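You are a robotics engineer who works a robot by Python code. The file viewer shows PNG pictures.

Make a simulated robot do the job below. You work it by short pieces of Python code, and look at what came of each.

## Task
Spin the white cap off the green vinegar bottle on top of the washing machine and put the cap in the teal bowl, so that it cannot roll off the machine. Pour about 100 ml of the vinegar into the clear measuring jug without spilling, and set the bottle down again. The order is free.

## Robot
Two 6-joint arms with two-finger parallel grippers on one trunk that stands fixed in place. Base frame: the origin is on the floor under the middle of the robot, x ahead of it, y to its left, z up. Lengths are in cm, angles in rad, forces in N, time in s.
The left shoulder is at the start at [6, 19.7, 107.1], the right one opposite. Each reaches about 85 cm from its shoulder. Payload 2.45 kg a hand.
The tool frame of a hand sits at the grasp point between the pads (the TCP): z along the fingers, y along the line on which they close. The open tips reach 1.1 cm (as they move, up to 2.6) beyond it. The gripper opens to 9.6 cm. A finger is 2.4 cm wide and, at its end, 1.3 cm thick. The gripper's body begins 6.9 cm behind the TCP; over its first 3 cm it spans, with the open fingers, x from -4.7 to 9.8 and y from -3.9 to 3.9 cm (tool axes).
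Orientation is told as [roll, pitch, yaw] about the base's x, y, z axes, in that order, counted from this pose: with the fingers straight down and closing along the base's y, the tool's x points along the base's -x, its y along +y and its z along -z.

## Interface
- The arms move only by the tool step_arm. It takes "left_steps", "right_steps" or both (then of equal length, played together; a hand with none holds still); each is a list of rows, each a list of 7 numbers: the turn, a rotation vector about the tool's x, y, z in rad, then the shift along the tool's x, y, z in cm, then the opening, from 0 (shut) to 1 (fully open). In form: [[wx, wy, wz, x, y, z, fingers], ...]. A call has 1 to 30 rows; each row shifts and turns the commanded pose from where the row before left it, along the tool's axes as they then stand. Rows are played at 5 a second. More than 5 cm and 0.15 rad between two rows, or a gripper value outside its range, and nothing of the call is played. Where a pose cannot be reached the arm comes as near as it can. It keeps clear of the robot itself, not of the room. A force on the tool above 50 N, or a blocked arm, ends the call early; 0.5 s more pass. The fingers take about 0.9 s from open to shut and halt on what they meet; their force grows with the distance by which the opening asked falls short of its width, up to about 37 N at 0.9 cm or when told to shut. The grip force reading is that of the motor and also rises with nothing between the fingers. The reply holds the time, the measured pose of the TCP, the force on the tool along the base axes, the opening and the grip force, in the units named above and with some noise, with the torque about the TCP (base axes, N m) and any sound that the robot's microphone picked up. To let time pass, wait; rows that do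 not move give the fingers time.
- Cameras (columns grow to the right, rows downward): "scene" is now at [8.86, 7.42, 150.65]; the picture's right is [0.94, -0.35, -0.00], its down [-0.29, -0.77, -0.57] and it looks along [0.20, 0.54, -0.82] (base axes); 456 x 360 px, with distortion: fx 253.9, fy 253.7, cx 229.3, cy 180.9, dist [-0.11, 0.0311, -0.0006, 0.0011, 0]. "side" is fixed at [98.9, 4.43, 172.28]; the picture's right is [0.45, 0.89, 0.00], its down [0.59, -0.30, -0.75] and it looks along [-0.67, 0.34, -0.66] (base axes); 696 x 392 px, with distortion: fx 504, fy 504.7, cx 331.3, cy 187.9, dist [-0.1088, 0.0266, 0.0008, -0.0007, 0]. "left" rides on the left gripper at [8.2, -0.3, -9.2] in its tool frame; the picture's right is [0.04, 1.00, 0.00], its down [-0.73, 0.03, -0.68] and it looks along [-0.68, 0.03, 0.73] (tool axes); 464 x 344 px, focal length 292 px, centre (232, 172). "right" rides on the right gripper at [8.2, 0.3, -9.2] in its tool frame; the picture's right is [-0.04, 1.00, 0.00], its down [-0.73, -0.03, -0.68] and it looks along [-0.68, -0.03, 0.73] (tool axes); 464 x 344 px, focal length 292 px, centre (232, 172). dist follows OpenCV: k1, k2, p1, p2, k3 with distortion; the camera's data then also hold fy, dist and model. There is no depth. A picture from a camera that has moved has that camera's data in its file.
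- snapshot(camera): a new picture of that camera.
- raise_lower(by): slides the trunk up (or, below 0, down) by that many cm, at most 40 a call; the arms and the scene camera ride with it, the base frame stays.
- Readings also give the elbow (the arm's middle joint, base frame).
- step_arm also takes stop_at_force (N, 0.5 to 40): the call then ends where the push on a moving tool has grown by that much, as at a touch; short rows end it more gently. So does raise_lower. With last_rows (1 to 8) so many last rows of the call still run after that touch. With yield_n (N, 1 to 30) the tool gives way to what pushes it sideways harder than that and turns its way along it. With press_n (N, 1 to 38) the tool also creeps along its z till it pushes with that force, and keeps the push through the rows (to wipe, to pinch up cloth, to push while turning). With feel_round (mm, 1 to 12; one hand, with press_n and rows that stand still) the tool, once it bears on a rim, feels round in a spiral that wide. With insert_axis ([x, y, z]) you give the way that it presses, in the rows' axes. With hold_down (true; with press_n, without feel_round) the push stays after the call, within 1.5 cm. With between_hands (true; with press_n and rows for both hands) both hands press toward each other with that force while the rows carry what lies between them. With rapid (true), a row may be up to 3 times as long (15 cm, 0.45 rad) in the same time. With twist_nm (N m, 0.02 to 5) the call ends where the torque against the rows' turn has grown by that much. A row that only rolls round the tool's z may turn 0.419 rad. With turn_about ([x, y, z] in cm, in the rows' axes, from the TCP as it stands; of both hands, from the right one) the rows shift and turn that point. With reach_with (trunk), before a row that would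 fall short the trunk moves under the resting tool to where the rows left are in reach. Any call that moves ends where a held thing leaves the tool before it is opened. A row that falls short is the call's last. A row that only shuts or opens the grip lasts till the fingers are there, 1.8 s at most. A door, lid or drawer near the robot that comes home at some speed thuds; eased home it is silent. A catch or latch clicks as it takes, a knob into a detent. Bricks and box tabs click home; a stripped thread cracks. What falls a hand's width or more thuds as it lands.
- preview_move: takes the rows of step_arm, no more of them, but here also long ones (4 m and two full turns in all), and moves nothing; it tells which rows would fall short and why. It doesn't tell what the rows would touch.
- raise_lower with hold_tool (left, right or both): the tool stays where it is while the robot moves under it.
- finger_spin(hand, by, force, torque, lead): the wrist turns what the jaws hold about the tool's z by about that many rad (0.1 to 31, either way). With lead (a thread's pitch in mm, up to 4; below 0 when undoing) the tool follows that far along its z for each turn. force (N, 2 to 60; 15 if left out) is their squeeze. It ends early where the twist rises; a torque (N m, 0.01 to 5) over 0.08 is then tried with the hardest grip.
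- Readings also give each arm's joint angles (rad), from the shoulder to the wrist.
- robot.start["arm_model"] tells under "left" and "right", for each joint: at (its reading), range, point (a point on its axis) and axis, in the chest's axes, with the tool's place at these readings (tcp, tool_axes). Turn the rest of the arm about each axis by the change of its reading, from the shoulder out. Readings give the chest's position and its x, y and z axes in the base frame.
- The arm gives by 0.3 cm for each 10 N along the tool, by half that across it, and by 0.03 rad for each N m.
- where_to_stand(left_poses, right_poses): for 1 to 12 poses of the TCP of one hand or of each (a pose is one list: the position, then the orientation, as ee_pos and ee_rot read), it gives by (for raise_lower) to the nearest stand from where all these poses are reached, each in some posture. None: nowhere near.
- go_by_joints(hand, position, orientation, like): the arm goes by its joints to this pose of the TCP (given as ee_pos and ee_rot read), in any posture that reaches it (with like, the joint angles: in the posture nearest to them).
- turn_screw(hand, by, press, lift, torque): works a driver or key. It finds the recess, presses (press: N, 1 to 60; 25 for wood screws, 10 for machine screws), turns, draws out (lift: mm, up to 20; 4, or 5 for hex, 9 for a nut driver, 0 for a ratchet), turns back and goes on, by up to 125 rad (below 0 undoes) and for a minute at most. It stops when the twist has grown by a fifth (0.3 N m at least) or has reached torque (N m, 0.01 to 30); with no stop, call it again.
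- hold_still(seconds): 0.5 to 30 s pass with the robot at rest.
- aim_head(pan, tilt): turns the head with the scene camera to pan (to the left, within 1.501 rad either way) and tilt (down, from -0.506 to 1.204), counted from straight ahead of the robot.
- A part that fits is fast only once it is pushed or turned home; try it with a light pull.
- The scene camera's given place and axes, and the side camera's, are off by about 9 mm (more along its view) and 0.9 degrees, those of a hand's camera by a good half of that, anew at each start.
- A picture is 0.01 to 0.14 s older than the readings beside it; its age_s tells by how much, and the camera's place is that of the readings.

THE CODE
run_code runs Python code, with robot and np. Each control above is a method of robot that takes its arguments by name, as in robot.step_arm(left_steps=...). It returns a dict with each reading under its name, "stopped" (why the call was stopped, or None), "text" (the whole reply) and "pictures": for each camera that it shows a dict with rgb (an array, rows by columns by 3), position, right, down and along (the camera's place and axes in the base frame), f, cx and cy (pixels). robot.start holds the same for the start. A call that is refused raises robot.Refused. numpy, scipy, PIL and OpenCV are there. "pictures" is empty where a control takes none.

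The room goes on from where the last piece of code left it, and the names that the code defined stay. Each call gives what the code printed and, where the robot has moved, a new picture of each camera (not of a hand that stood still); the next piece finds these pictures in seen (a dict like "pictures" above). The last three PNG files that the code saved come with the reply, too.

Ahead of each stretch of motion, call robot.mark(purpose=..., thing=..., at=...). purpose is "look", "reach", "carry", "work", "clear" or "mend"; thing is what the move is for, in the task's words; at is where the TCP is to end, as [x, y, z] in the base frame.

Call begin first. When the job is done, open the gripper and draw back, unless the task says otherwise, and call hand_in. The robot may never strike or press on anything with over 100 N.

Request:
begin()

```text
The code runs in /workdir/runs/start0.
time_s: 0.0
left_ee_pos: [29.29, 32.62, 128.8]
left_ee_rot: [-0.004, 0.0, 0.001]
left_wrist_force: [-0.7, 0.7, 0.8]
left_ft_torque: [-0.01, 0.02, 0.01]
left_grip_width: 9.6
left_grip_force: 0.0
left_joint angles: [-0.124, -0.185, 0.0, 1.443, -0.368, 1.906, 0.007]
left_elbow: [3.02, 31.45, 138.55]
right_ee_pos: [43.62, 5.11, 124.19]
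right_ee_rot: [0.0, -0.001, 0.0]
right_wrist_force: [-0.2, -0.3, -1.1]
right_ft_torque: [0.01, 0.02, -0.01]
right_grip_width: 9.6
right_grip_force: 0.0
right_joint angles: [-0.775, 0.696, 0.0, 0.819, -0.258, 1.866, 0.73]
right_elbow: [23.32, -11.77, 134.96]
trunk travel left (down, up): [-54.6, 4.4]
chest position: [0.12, 0.14, 106.98]
chest axes: [[1.0, -0.0002, -0.0004], [0.0002, 1.0, 0.0], [0.0004, 0.0, 1.0]]
head pan, tilt: [1.21, 0.962]
at 0 s; pictures: scene, right, left, side
```

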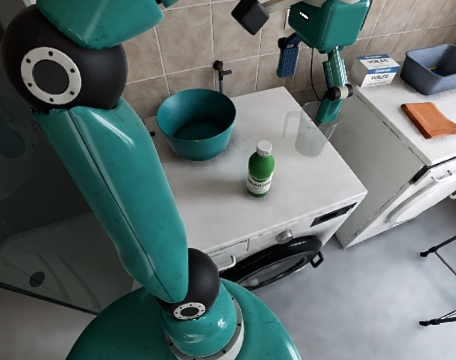

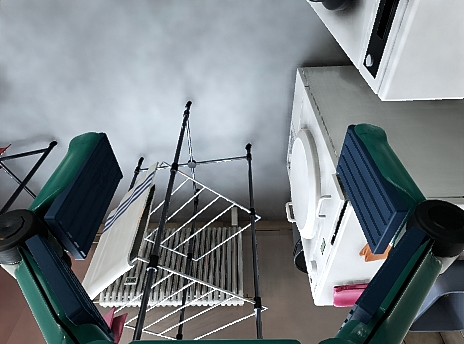

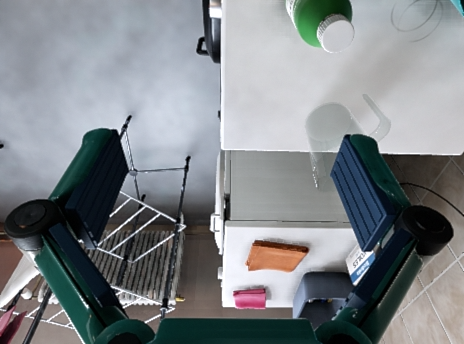

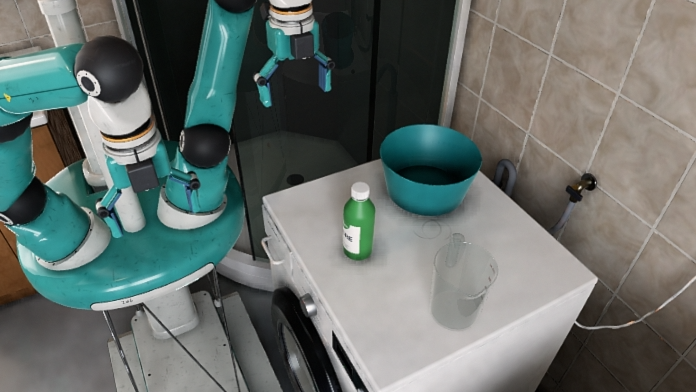

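```python
import json, os
from PIL import Image
s=robot.start
print(s.keys())
for k,v in s.items():
    if k not in('pictures','text'): print(k,v)
for c,p in s['pictures'].items():
    print(c,{k:(v if k!='rgb' else v.shape) for k,v in p.items()})
print(os.listdir('.'))
print([m for m in dir(robot) if not m.startswith('_')])
def up(p,name,box=None,k=3):
    im=Image.fromarray(np.asarray(p['rgb']).astype('uint8'))
    if box: im=im.crop(box)
    im=im.resize((im.width*k,im.height*k),Image.BICUBIC); im.save(name)
P=s['pictures']
up(P['scene'],'a.png',(130,60,390,280),5)
up(P['side'],'b.png',(250,100,620,392),4)
up(P['left'],'c.png',None,3)
```

```text
dict_keys(['stopped', 'text', 'time_s', 'left_ee_pos', 'left_ee_rot', 'left_wrist_force', 'left_ft_torque', 'left_grip_width', 'left_grip_force', 'left_joint angles', 'left_elbow', 'right_ee_pos', 'right_ee_rot', 'right_wrist_force', 'right_ft_torque', 'right_grip_width', 'right_grip_force', 'right_joint angles', 'right_elbow', 'trunk travel left (down, up)', 'chest position', 'chest axes', 'head pan, tilt', 'pictures', 'arm_model'])
stopped None
time_s 0.0
left_ee_pos [29.29, 32.62, 128.8]
left_ee_rot [-0.004, 0.0, 0.001]
left_wrist_force [-0.7, 0.7, 0.8]
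left_ft_torque [-0.01, 0.02, 0.01]
left_grip_width 9.6
left_grip_force 0.0
left_joint angles [-0.124, -0.185, 0.0, 1.443, -0.368, 1.906, 0.007]
left_elbow [3.02, 31.45, 138.55]
right_ee_pos [43.62, 5.11, 124.19]
right_ee_rot [0.0, -0.001, 0.0]
right_wrist_force [-0.2, -0.3, -1.1]
right_ft_torque [0.01, 0.02, -0.01]
right_grip_width 9.6
right_grip_force 0.0
right_joint angles [-0.775, 0.696, 0.0, 0.819, -0.258, 1.866, 0.73]
right_elbow [23.32, -11.77, 134.96]
trunk travel left (down, up) [-54.6, 4.4]
chest position [0.12, 0.14, 106.98]
chest axes [[1.0, -0.0002, -0.0004], [0.0002, 1.0, 0.0], [0.0004, 0.0, 1.0]]
head pan, tilt [1.21, 0.962]
arm_model {'left': {'at': [-0.12339, -0.1857, 0.0, 1.44409, -0.36757, 1.9052, 0.00611], 'range': [[-2.25147, 2.25147], [-1.46608, 2.05949], [0.0, 0.0], [0.03491, 2.56563], [-2.86234, 2.86234], [-2.00713, 2.00713], [-3.00197, 3.00197]], 'point': [[5.96, 14.29, -14.7], [5.96, 19.72, 0.15], [4.11, 23.31, 9.35], [3.27, 31.53, 31.56], [10.81, 32.78, 37.69], [29.12, 32.69, 44.08], [29.13, 32.68, 37.08]], 'axis': [[-0.0004, 0.3429, 0.9394], [0.1232, 0.9322, -0.3402], [0.0, 0.0, 0.0], [0.1232, 0.9322, -0.3402], [-0.9442, 0.0046, -0.3293], [0.0053, 1.0, -0.001], [-0.0012, 0.001, 1.0]], 'slides': [False, False, False, False, False, False, False], 'tcp': [29.14, 32.66, 21.92], 'tool_axes': [[-1.0, -0.0009, -0.0012], [-0.0009, 1.0, -0.001], [0.0012, -0.001, -1.0]]}, 'right': {'at': [-0.7751, 0.69708, 0.0, 0.81873, -0.25866, 1.86646, 0.72972], 'range': [[-2.25147, 2.25147], [-1.46608, 2.05949], [0.0, 0.0], [0.03491, 2.56563], [-2.86234, 2.86234], [-2.00713, 2.00713], [-3.00197, 3.00197]], 'point': [[5.96, -14.3, -14.7], [5.96, -19.72, 0.15], [10.56, -18.13, 8.93], [23.24, -11.83, 27.94], [29.61, -7.35, 33.88], [43.44, 5.01, 39.54], [43.45, 5.01, 32.54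]], 'axis': [[0.0004, 0.3429, -0.9394], [-0.6999, 0.6711, 0.2447], [0.0, 0.0, 0.0], [-0.6999, 0.6711, 0.2447], [0.7132, 0.6375, 0.2916], [-0.6664, 0.7456, 0.0001], [0.0002, 0.0003, -1.0]], 'slides': [False, False, False, False, False, False, False], 'tcp': [43.45, 5.01, 17.38], 'tool_axes': [[-1.0, 0.0003, -0.0002], [0.0003, 1.0, 0.0003], [0.0002, 0.0003, -1.0]]}}
scene {'position': array([  8.86,   7.42, 150.65]), 'right': array([ 9.356e-01, -3.531e-01, -4.000e-04]), 'down': array([-0.2899, -0.7675, -0.5718]), 'along': array([ 0.2016,  0.5351, -0.8204]), 'f': 253.9, 'cx': 229.3, 'cy': 180.9, 'fy': 253.7, 'dist': array([-0.11  ,  0.0311, -0.0006,  0.0011,  0.    ]), 'model': 'radial', 'age_s': 0.103, 'rgb': (360, 456, 3)}
right {'position': array([ 35.42,   5.38, 133.51]), 'right': array([4.020e-02, 9.992e-01, 3.000e-04]), 'down': array([ 0.7341, -0.0297,  0.6784]), 'along': array([ 0.6779, -0.0271, -0.7347]), 'f': 291.6, 'cx': 232.0, 'cy': 172.0, 'age_s': 0.109, 'rgb': (344, 464, 3)}
left {'position': array([ 20.99,  32.4 , 137.81]), 'right': array([-0.0404,  0.9992, -0.0017]), 'down': array([0.733 , 0.0308, 0.6795]), 'along': array([ 0.6791,  0.0262, -0.7336]), 'f': 291.6, 'cx': 232.0, 'cy': 172.0, 'age_s': 0.098, 'rgb': (344, 464, 3)}
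side {'position': array([ 98.9 ,   4.43, 172.28]), 'right': array([0.4497, 0.8932, 0.    ]), 'down': array([ 0.5872, -0.2957, -0.7535]), 'along': array([-0.673 ,  0.3389, -0.6575]), 'f': 504.0, 'cx': 331.3, 'cy': 187.9, 'fy': 504.7, 'dist': array([-0.1088,  0.0266,  0.0008, -0.0007,  0.    ]), 'model': 'radial', 'age_s': 0.089, 'rgb': (392, 696, 3)}
['now.json', '.link', '.new', '.mark', '.shown', 'printed.txt', 'pics']
['Refused', 'start']
at 0 s; pictures: a.png, b.png, c.png
```

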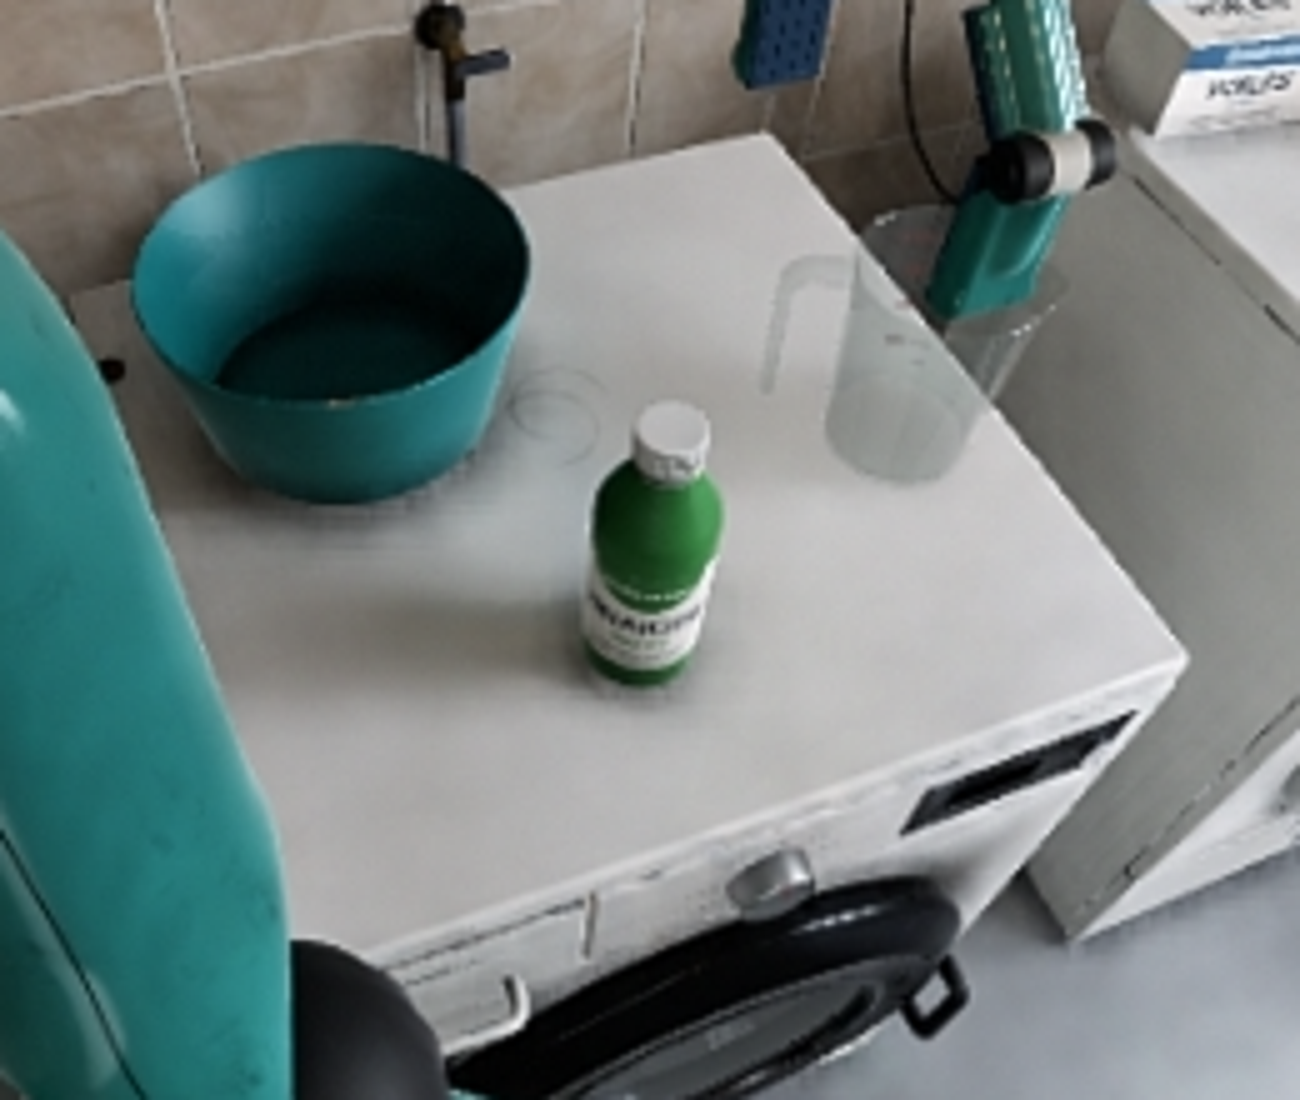

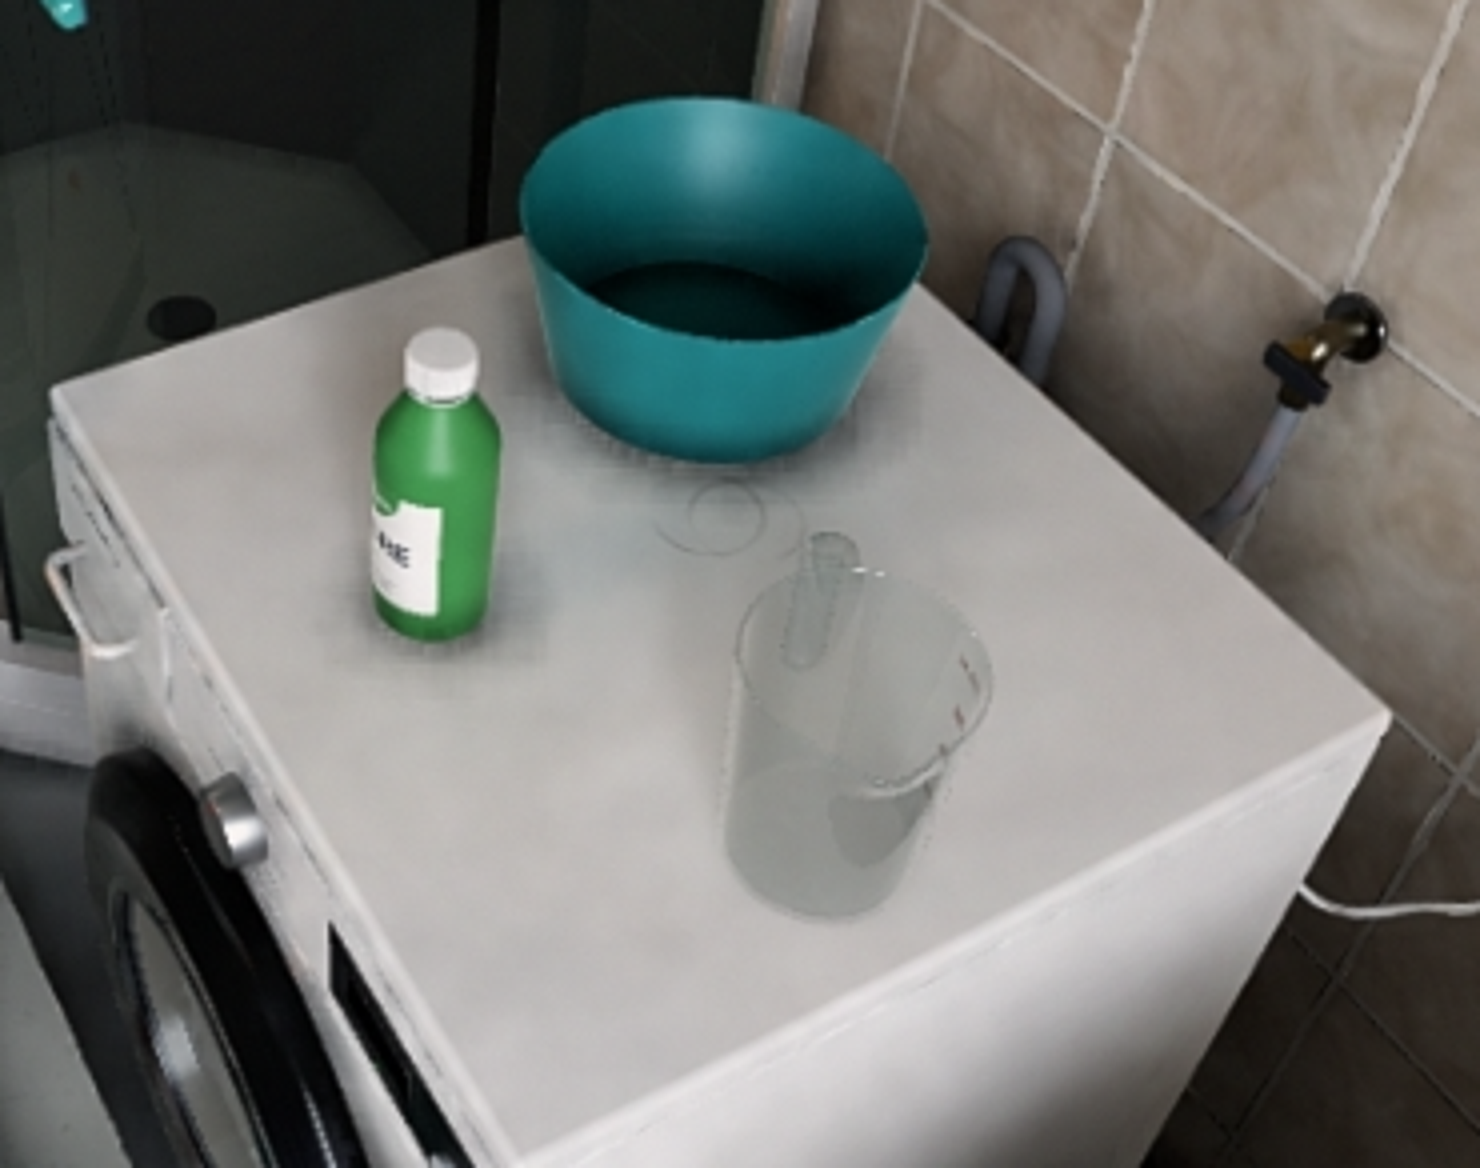

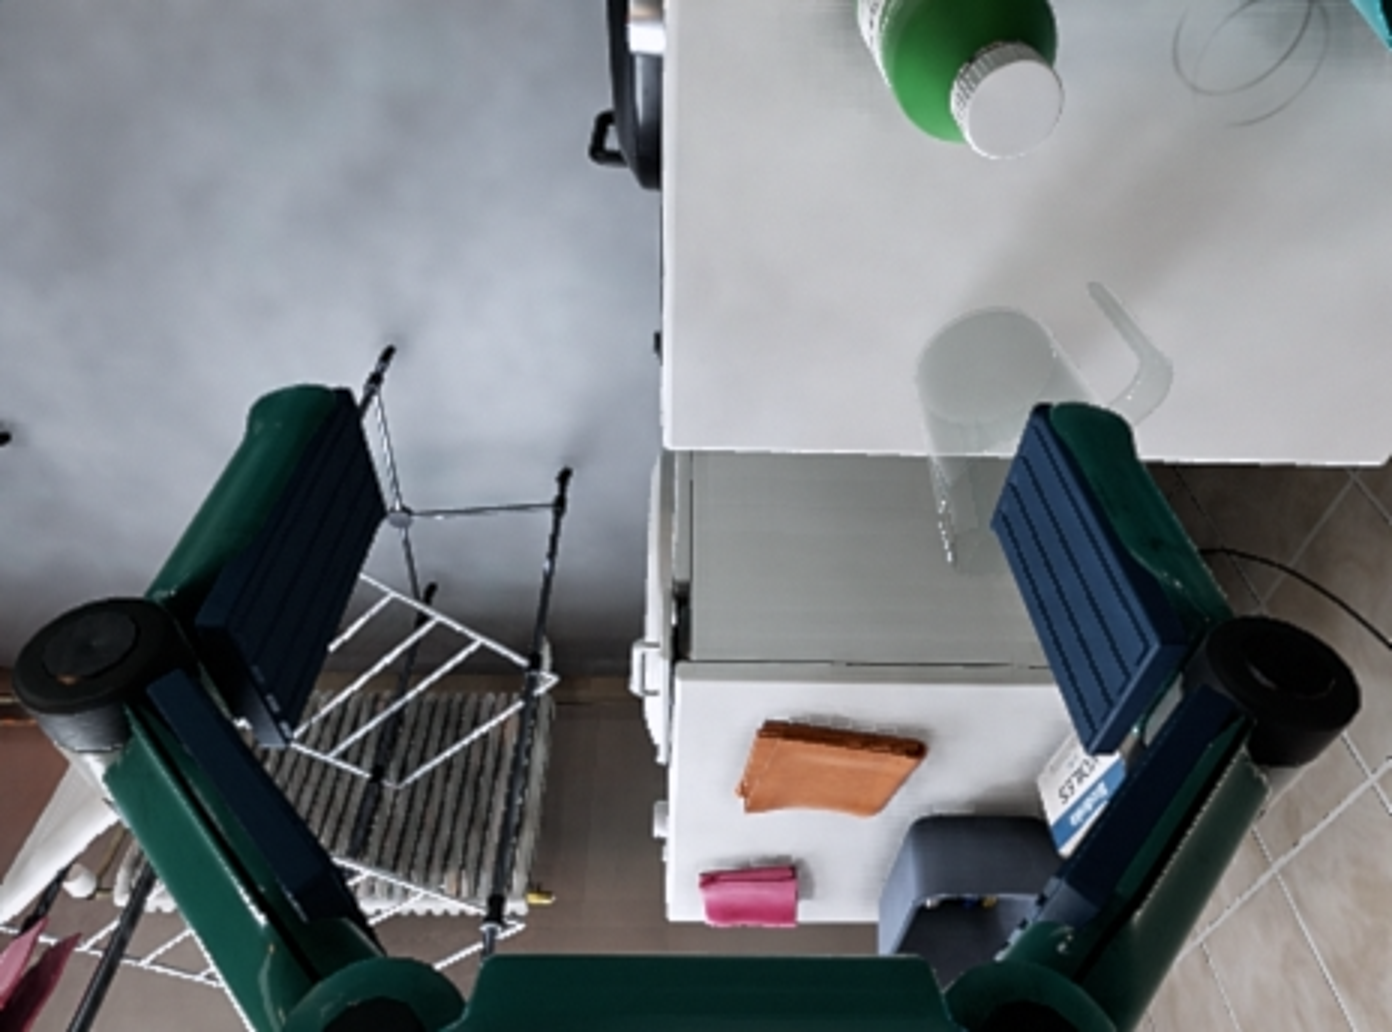

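```python
import cv2
from scipy.spatial.transform import Rotation as Rot
from scipy.optimize import least_squares
np.set_printoptions(precision=3,suppress=True,linewidth=160)
def K(p): return np.array([[p['f'],0,p['cx']],[0,p.get('fy',p['f']),p['cy']],[0,0,1.]])
def D(p): return np.array(p.get('dist',np.zeros(5)),float)
def Rc(p):
    R=np.array([p['right'],p['down'],p['along']],float)
    u,_,vt=np.linalg.svd(R); return u@vt
def ray(p,uv):
    n=cv2.undistortPoints(np.array([[uv]],float),K(p),D(p))[0,0]
    d=Rc(p).T@np.array([n[0],n[1],1]); return np.array(p['position'],float),d/np.linalg.norm(d)
def proj(p,X):
    X=np.atleast_2d(np.array(X,float)); Xc=(X-np.array(p['position']))@Rc(p).T
    return cv2.projectPoints(Xc,np.zeros(3),np.zeros(3),K(p),D(p))[0][:,0]
def tri(obs):
    A=np.zeros((3,3));b=np.zeros(3)
    rs=[ray(p,uv) for p,uv in obs]
    for o,d in rs:
        M=np.eye(3)-np.outer(d,d);A+=M;b+=M@o
    X=np.linalg.solve(A,b)
    return X,[round(float(np.linalg.norm(np.cross(X-o,d))),2) for o,d in rs]
def onz(p,uv,z):
    o,d=ray(p,uv); return o+d*(z-o[2])/d[2]
sc=lambda u,v:(130+u/5-.5,60+v/5-.5)
sd=lambda u,v:(250+u/4-.5,100+v/4-.5)
lf=lambda u,v:(u/3-.5,v/3-.5)
S,Sd,L=P['scene'],P['side'],P['left']
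print('cap',tri([(S,sc(673,428)),(Sd,sd(442,349)),(L,lf(1013,108))]))
print('cap',tri([(S,sc(673,428)),(Sd,sd(442,349))]),tri([(Sd,sd(442,349)),(L,lf(1013,108))]))
print('corner fr',tri([(S,sc(1187,655)),(Sd,sd(515,1165)),(L,lf(667,447))]))
print('corner br',tri([(S,sc(765,132)),(Sd,sd(1390,715)),(L,lf(1388,463))]))
print('jug bottom',tri([(S,sc(897,425)),(Sd,sd(820,840)),(L,lf(987,366))]))
print('handle tip',tri([(S,sc(767,392)),(Sd,sd(800,662)),(L,lf(1093,287))]))
print('bowl rim c',tri([(S,sc(332,272)),(Sd,sd(724,218))]))
```

```text
cap (array([ 31.691,  44.555, 104.375]), [0.36, 0.29, 0.54])
cap (array([ 32.006,  44.618, 104.592]), [0.1, 0.1]) (array([ 31.412,  44.708, 103.993]), [0.33, 0.33])
corner fr (array([63.62 , 31.589, 84.861]), [0.72, 0.23, 0.7])
corner br (array([63.746, 89.239, 84.444]), [1.05, 0.19, 1.18])
jug bottom (array([55.582, 54.558, 85.223]), [0.99, 0.33, 1.15])
handle tip (array([47.217, 58.587, 88.113]), [0.52, 0.64, 0.81])
bowl rim c (array([21.328, 71.001, 96.765]), [0.08, 0.08])
at 0 s; pictures: none, as the robot has not moved
```

```python
def snap(c,n=1):
    ims=[]
    for i in range(n):
        r=robot.snapshot(camera=c); p=r['pictures'][c]; ims.append(np.asarray(p['rgb'],float))
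    p=dict(p); p['rgb']=np.mean(ims,0); return p
S=snap('scene',6);Sd=snap('side',6);L=snap('left',6);Rr=snap('right',3)
from PIL import ImageDraw
def zoom(p,name,box,k=10,pts=None,grid=10,contrast=None):
    a=np.asarray(p['rgb'],float)
    if contrast: a=(a-contrast[0])*255/(contrast[1]-contrast[0])
    im=Image.fromarray(np.clip(a,0,255).astype('uint8')).crop(box)
    im=im.resize((im.width*k,im.height*k),Image.BICUBIC); d=ImageDraw.Draw(im)
    if grid:
        for u in range((box[0]//grid+1)*grid,box[2],grid):
            x=(u-box[0]+.5)*k; d.line([(x,0),(x,10)],fill='red'); d.text((x+2,10),str(u),fill='red')
        for v in range((box[1]//grid+1)*grid,box[3],grid):
            y=(v-box[1]+.5)*k; d.line([(0,y),(10,y)],fill='red'); d.text((12,y-5),str(v),fill='red')
    if pts is not None:
        for u,v in pts:
            x=(u-box[0]+.5)*k;y=(v-box[1]+.5)*k; d.ellipse([x-1.5,y-1.5,x+1.5,y+1.5],fill='red')
    im.save(name)
print(L['position'],S['position'])
zoom(S,'a.png',(230,95,350,205),10)
zoom(Sd,'b.png',(320,170,400,270),12)
zoom(L,'c.png',(270,0,370,70),12)
```

```text
[ 20.99  32.4  137.81] [  8.86   7.42 150.65]
at 0 s; pictures: a.png, b.png, c.png
```

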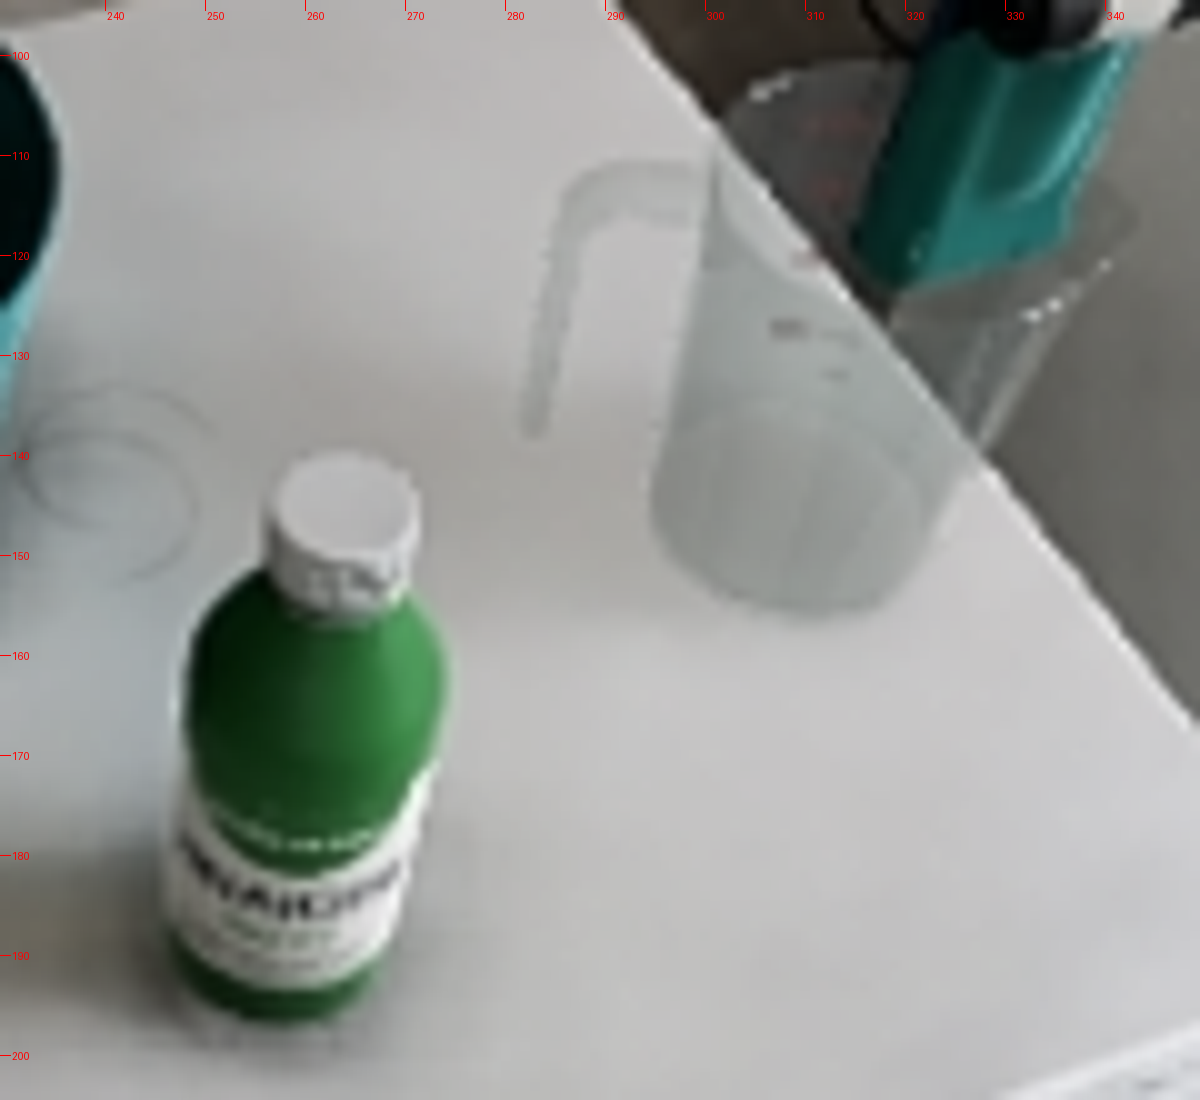

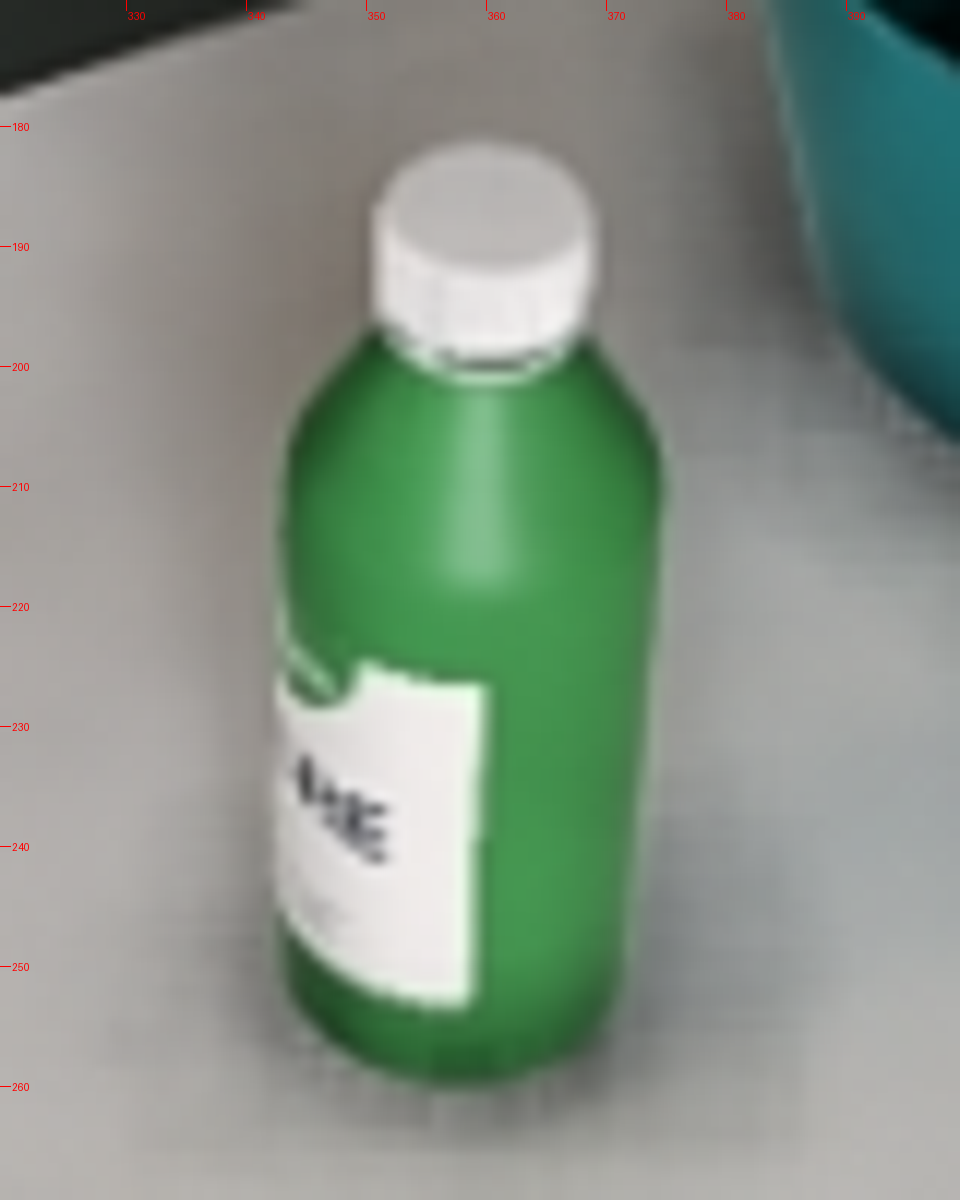

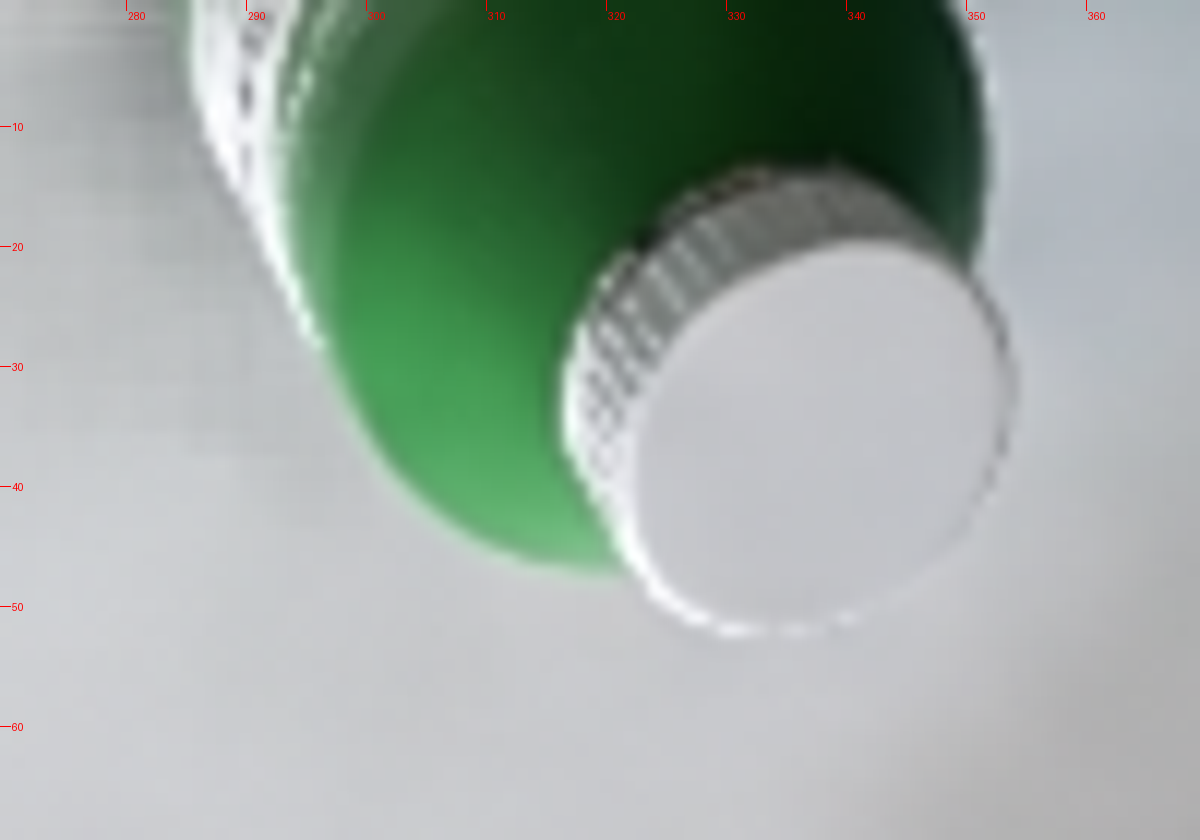

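```python
zoom(Sd,'a.png',(415,222,515,340),10,contrast=(110,230))
def mosaic(items,name,r=12,k=12,cols=4):
    W=2*r*k; rows=(len(items)+cols-1)//cols
    M=Image.new('RGB',(W*cols,W*rows))
    for i,(p,(u,v)) in enumerate(items):
        ui,vi=int(round(u)),int(round(v))
        zoom(p,'/tmp/t.bmp',(ui-r,vi-r,ui+r,vi+r),k,pts=[(u,v)],grid=5)
        M.paste(Image.open('/tmp/t.bmp'),((i%cols)*W,(i//cols)*W))
    M.save(name)
mosaic([(S,sc(1187,655)),(Sd,sd(515,1165)),(L,lf(667,447)),(Rr,(381,100)),(S,sc(765,132)),(Sd,sd(1390,715)),(L,lf(1388,463)),(Sd,sd(52,388)),
 (S,sc(767,392)),(Sd,sd(800,662)),(L,lf(1093,287)),(S,sc(1130,130)),(S,(428,165)),(L,lf(677,678)),(Rr,(345,195))],'b.png')
zoom(L,'c.png',(295,85,400,200),10,contrast=(100,230))
```

```text
at 0 s; pictures: a.png, b.png, c.png
```

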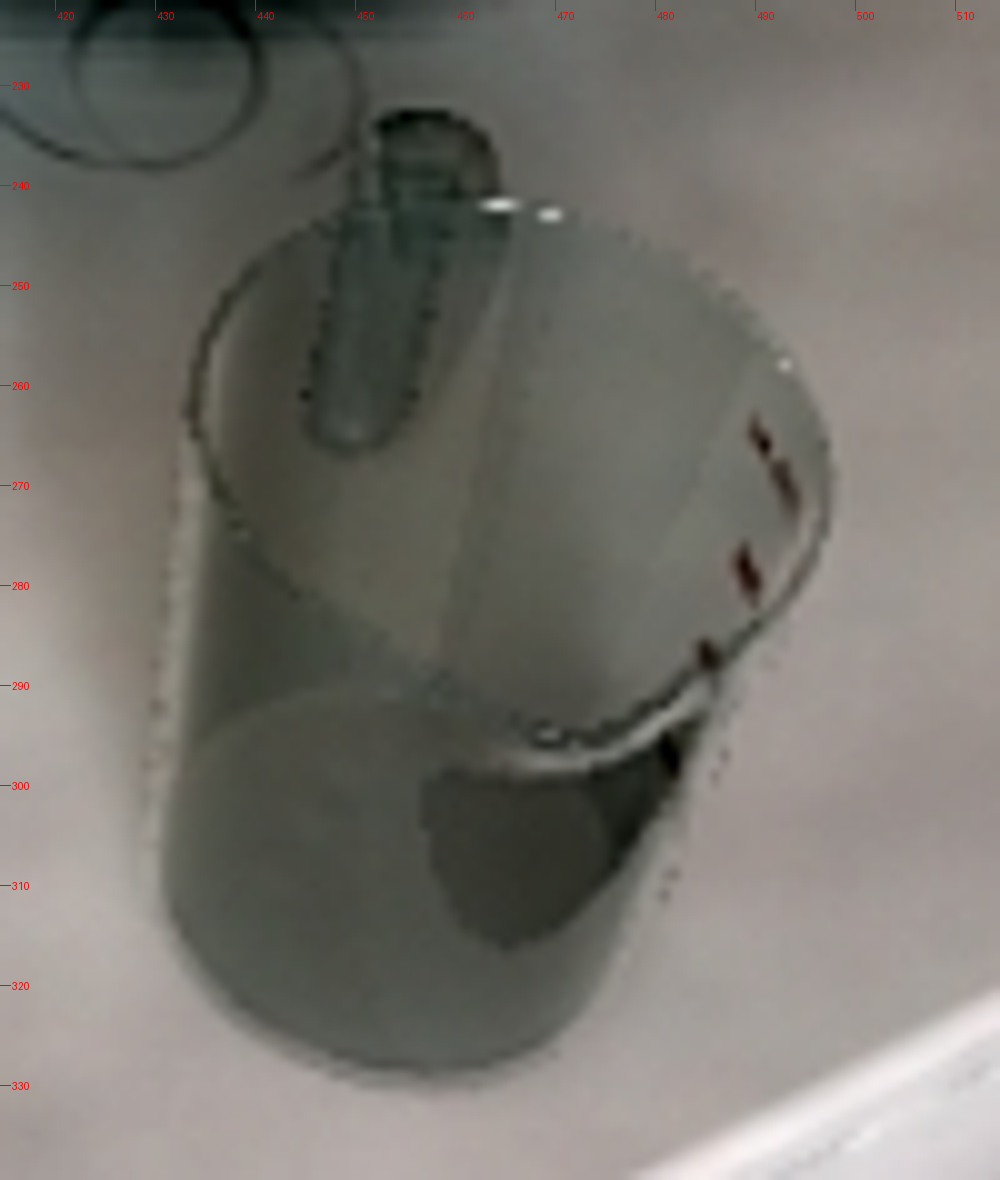

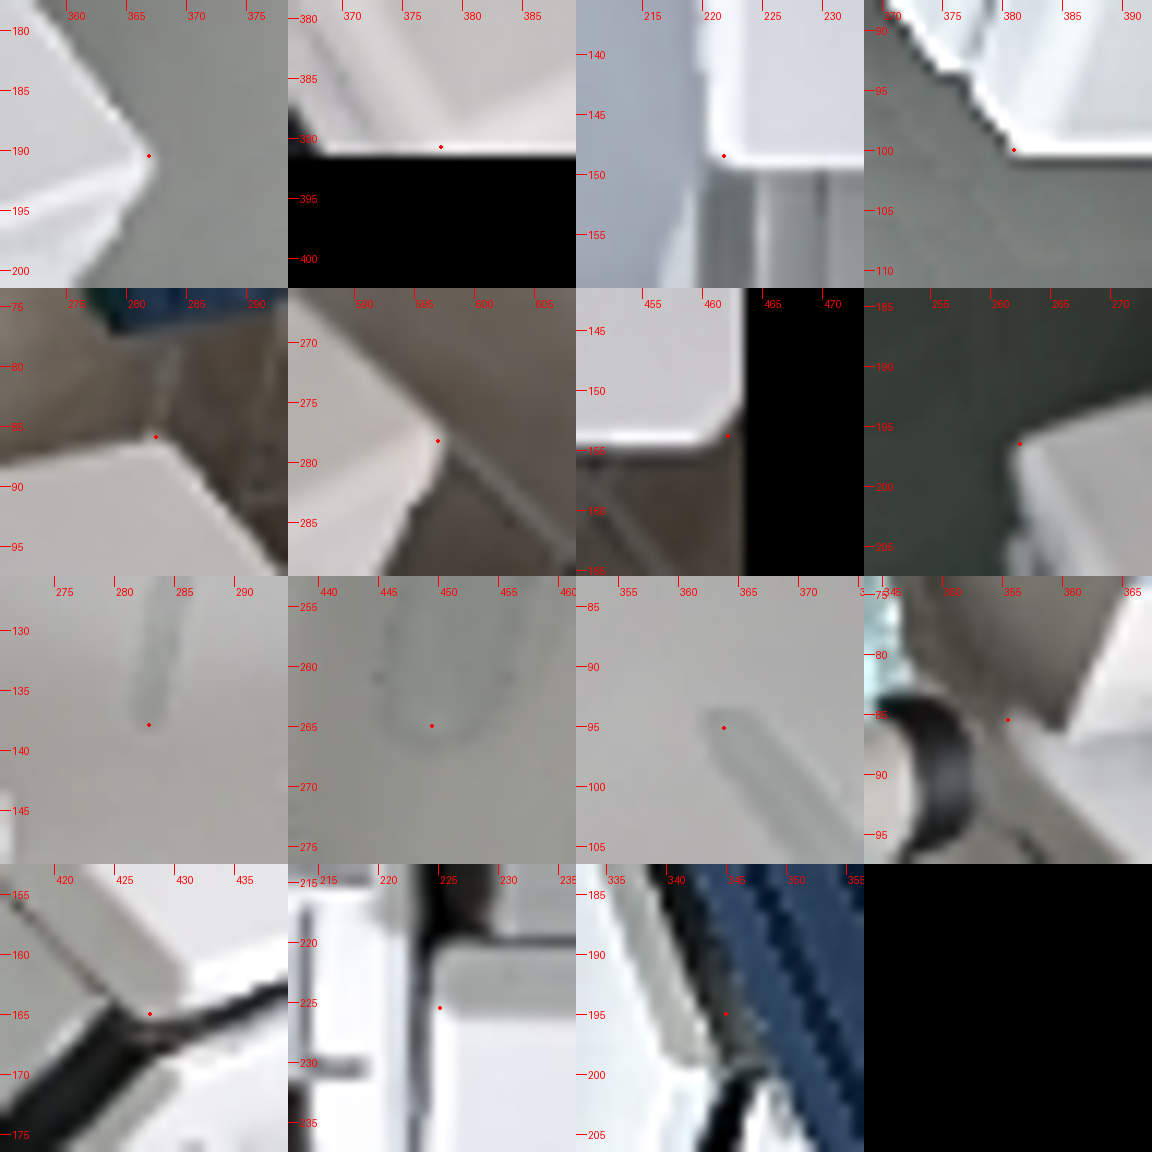

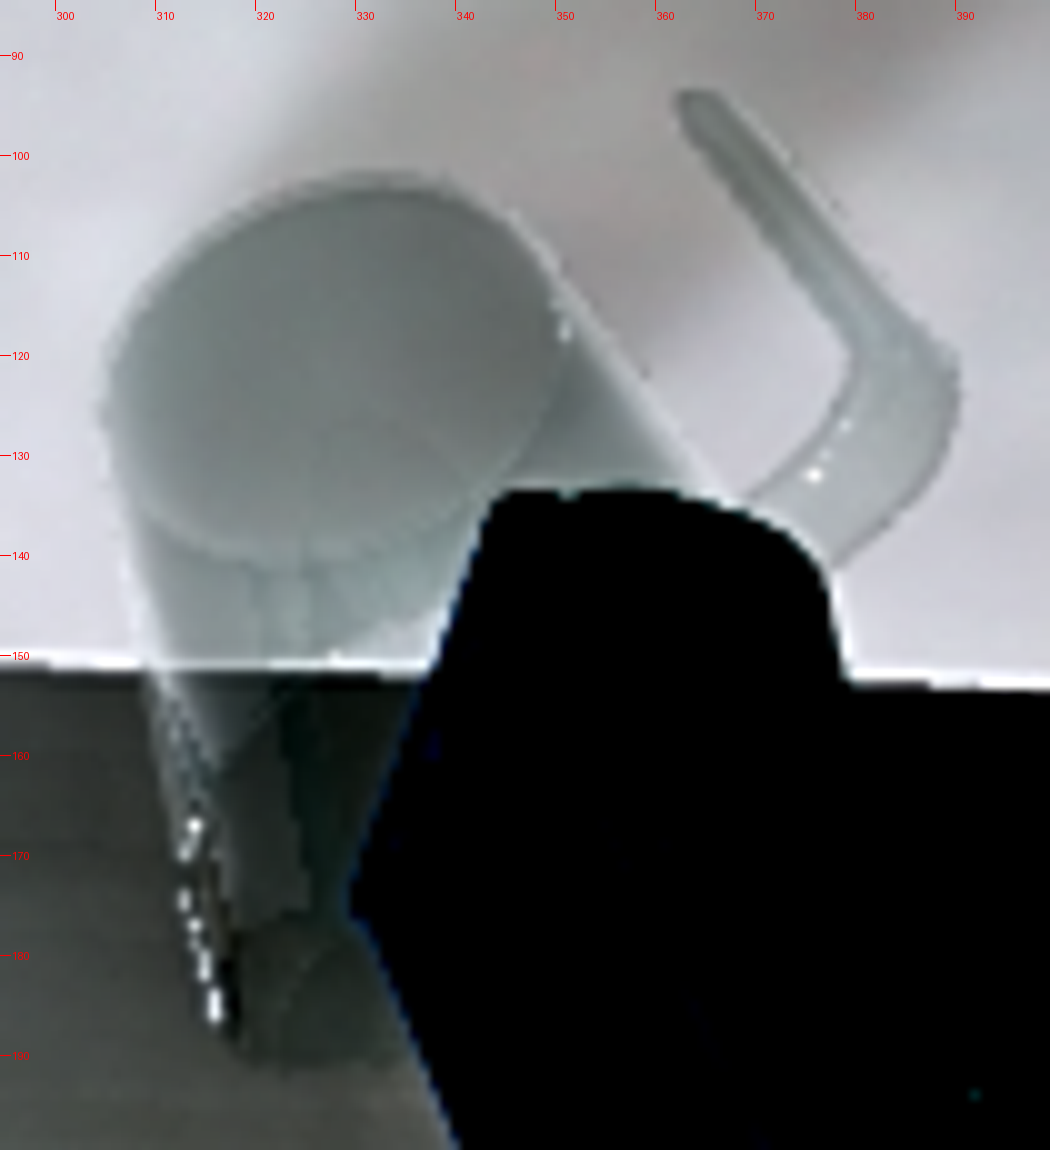

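```python
def corr(p,c):
    q=dict(p); R=Rc(p); R2=Rot.from_rotvec(c[3:]).as_matrix().T@R
    q['position']=np.array(p['position'])+R.T@c[:3]; q['right'],q['down'],q['along']=R2; return q
cams=['scene','side','left','right']
obs=[('cap','scene',S,(264.1,145.3)),('cap','side',Sd,(359.9,186.6)),('cap','left',L,(338.2,35.8)),
('fr','scene',S,(367,190.5)),('fr','side',Sd,(377,391)),('fr','left',L,(221.8,148.5)),('fr','right',Rr,(382,100)),
('br','scene',S,(282.5,86.3)),('br','side',Sd,(597,278)),('br','left',L,(462,153.3)),
('jb','scene',S,(308.3,145.3)),('jb','side',Sd,(453.5,309.8)),('jb','left',L,(328.3,121.3)),
('ht','scene',S,(282.8,137.8)),('ht','side',Sd,(449.6,265.3)),('ht','left',L,(364,95)),('fl','side',Sd,(262.5,196.5)),
('bowl','scene',S,sc(332,272)),('bowl','side',Sd,sd(724,218))]
X0={'cap':[31.7,44.6,104.4],'fr':[63.6,31.6,85],'br':[63.7,89,85],'jb':[55.5,54.5,85],'ht':[47,58,88],'fl':[4,31,85],'bowl':[21,71,97]}
def BA(obs,X0,extra=None):
    names=list(X0)
    def f(x):
        C={c:x[6*i:6*i+6] for i,c in enumerate(cams)}; X={n:x[24+3*i:27+3*i] for i,n in enumerate(names)}
        r=[]
        for n,c,p,uv in obs: r+=list((proj(corr(p,C[c]),X[n])[0]-uv)/(2 if n=='bowl' else 0.7))
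        for c in cams:
            k=1 if c in('scene','side') else .55
            r+=list(C[c][:3]/(k*np.array([.5,.5,.8])))+list(C[c][3:]/(k*.009))
        r+=[(X['fr'][2]-X['br'][2])/.1,(X['fr'][2]-X['fl'][2])/.1,(X['fr'][2]+.3-X['jb'][2])/.2,np.dot(X['fl']-X['fr'],X['br']-X['fr'])/60/.2]
        if extra: r+=extra(C,X)
        return np.array(r)
    o=least_squares(f,np.r_[np.zeros(24),np.concatenate([X0[n] for n in names])],x_scale=np.r_[np.tile([1,1,1,.01,.01,.01],4),np.ones(3*len(names))])
    x=o.x; sdv=np.sqrt(np.diag(np.linalg.inv(o.jac.T@o.jac)))
    C={c:x[6*i:6*i+6] for i,c in enumerate(cams)}; X={n:x[24+3*i:27+3*i] for i,n in enumerate(names)}
    print('cost',o.cost)
    for i,n in enumerate(names): print(n,X[n],sdv[24+3*i:27+3*i])
    for c in cams: print(c,C[c])
    return C,X
C,X=BA(obs,X0)
def circ(c,r,n=40):
    t=np.linspace(0,2*np.pi,n,endpoint=False); return np.array(c)+r*np.c_[np.cos(t),np.sin(t),0*t]
Sc,Sdc,Lc=corr(S,C['scene']),corr(Sd,C['side']),corr(L,C['left'])
def fitc(pts):
    pts=np.array(pts)[:,:2]
    o=least_squares(lambda x:np.linalg.norm(pts-x[:2],axis=1)-x[2],[*pts.mean(0),4]); return o.x,np.abs(o.fun).max()
rim=[(433.5,262),(436,253),(441,247.5),(448,243.5),(464,241.7),(469.5,243),(480,247),(493,258),(497.5,269),(495,278),(438.5,275),(445,281.5)]
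for z in (96,97,98,99,100,101):
    print(z,fitc([onz(Sdc,u,z) for u in rim]),fitc([onz(Sc,u,z) for u in [(301,111),(305.5,103.7),(308,102.7),(315,100.7),(303,117),(310,122.5),(320,126.3),(302,106.5)]]))
```

```text
cost 8.577007263974428
cap [ 31.533  44.865 103.893] [0.301 0.395 0.582]
fr [63.507 31.819 84.343] [0.464 0.349 0.682]
br [63.33  89.427 84.317] [0.52  0.902 0.691]
jb [55.276 54.851 84.599] [0.436 0.52  0.696]
ht [47.08  58.934 87.726] [0.391 0.56  0.703]
fl [ 4.535 31.674 84.345] [0.681 0.43  0.69 ]
bowl [20.666 71.189 96.036] [0.66  1.017 1.032]
scene [-0.05   0.029  0.511 -0.003 -0.009  0.001]
side [ 0.274  0.075  0.437 -0.003 -0.004 -0.006]
left [ 0.028  0.123 -0.359 -0.004  0.002  0.007]
right [-0.143 -0.054  0.153  0.001 -0.003 -0.001]
96 (array([53.438, 56.721,  6.207]), np.float64(0.09191101257359069)) (array([58.666, 57.667,  6.344]), np.float64(0.17467131757611032))
97 (array([54.035, 56.037,  6.125]), np.float64(0.09070064034701542)) (array([57.748, 56.745,  6.227]), np.float64(0.17144945125371347))
98 (array([54.632, 55.353,  6.043]), np.float64(0.08949026807392091)) (array([56.83 , 55.824,  6.11 ]), np.float64(0.16822758492283807))
99 (array([55.229, 54.67 ,  5.961]), np.float64(0.08827989576522466)) (array([55.913, 54.902,  5.993]), np.float64(0.16500571847545498))
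100 (array([55.826, 53.986,  5.88 ]), np.float64(0.08706952351015929)) (array([54.995, 53.98 ,  5.876]), np.float64(0.1617838521629711))
101 (array([56.423, 53.302,  5.798]), np.float64(0.08585915121631515)) (array([54.077, 53.058,  5.759]), np.float64(0.15856198576569192))
at 0 s; pictures: none, as the robot has not moved
```

```python
B=X['cap'][:2].copy(); z0=84.35
prof=[(0,2.9),(0.5,3.3),(13.0,3.3),(16.8,1.7),(17.6,1.83),(19.55,1.83)]
pts=np.vstack([circ([*B,z0+h],r) for h,r in prof])
zoom(Sd,'a.png',(320,170,400,270),10,pts=proj(Sdc,pts))
zoom(S,'b.png',(230,130,300,205),12,pts=proj(Sc,pts))
zoom(L,'c.png',(270,0,370,70),10,pts=proj(Lc,pts))
for z in (95,96,97,98):
    print(z,fitc([onz(Sdc,sd(*u),z) for u in [(521,205),(560,135),(700,97),(850,135),(929,240),(870,315),(750,340),(600,305)]]),
      fitc([onz(Sc,sc(*u),z) for u in [(133,290),(190,190),(340,143),(480,180),(530,255),(470,360),(340,402),(200,380)]]))
```

```text
95 (array([18.972, 72.429, 12.757]), np.float64(0.1750268825602106)) (array([21.125, 73.783, 13.127]), np.float64(0.17098618401030663))
96 (array([20.009, 71.55 , 12.592]), np.float64(0.17275191972532333)) (array([20.903, 72.586, 12.889]), np.float64(0.1678894120661063))
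97 (array([21.046, 70.671, 12.426]), np.float64(0.17047695704772003)) (array([20.682, 71.389, 12.651]), np.float64(0.16479264004405003))
98 (array([22.084, 69.792, 12.26 ]), np.float64(0.16820199419534987)) (array([20.461, 70.192, 12.413]), np.float64(0.16169586782951129))
at 0 s; pictures: a.png, b.png, c.png
```

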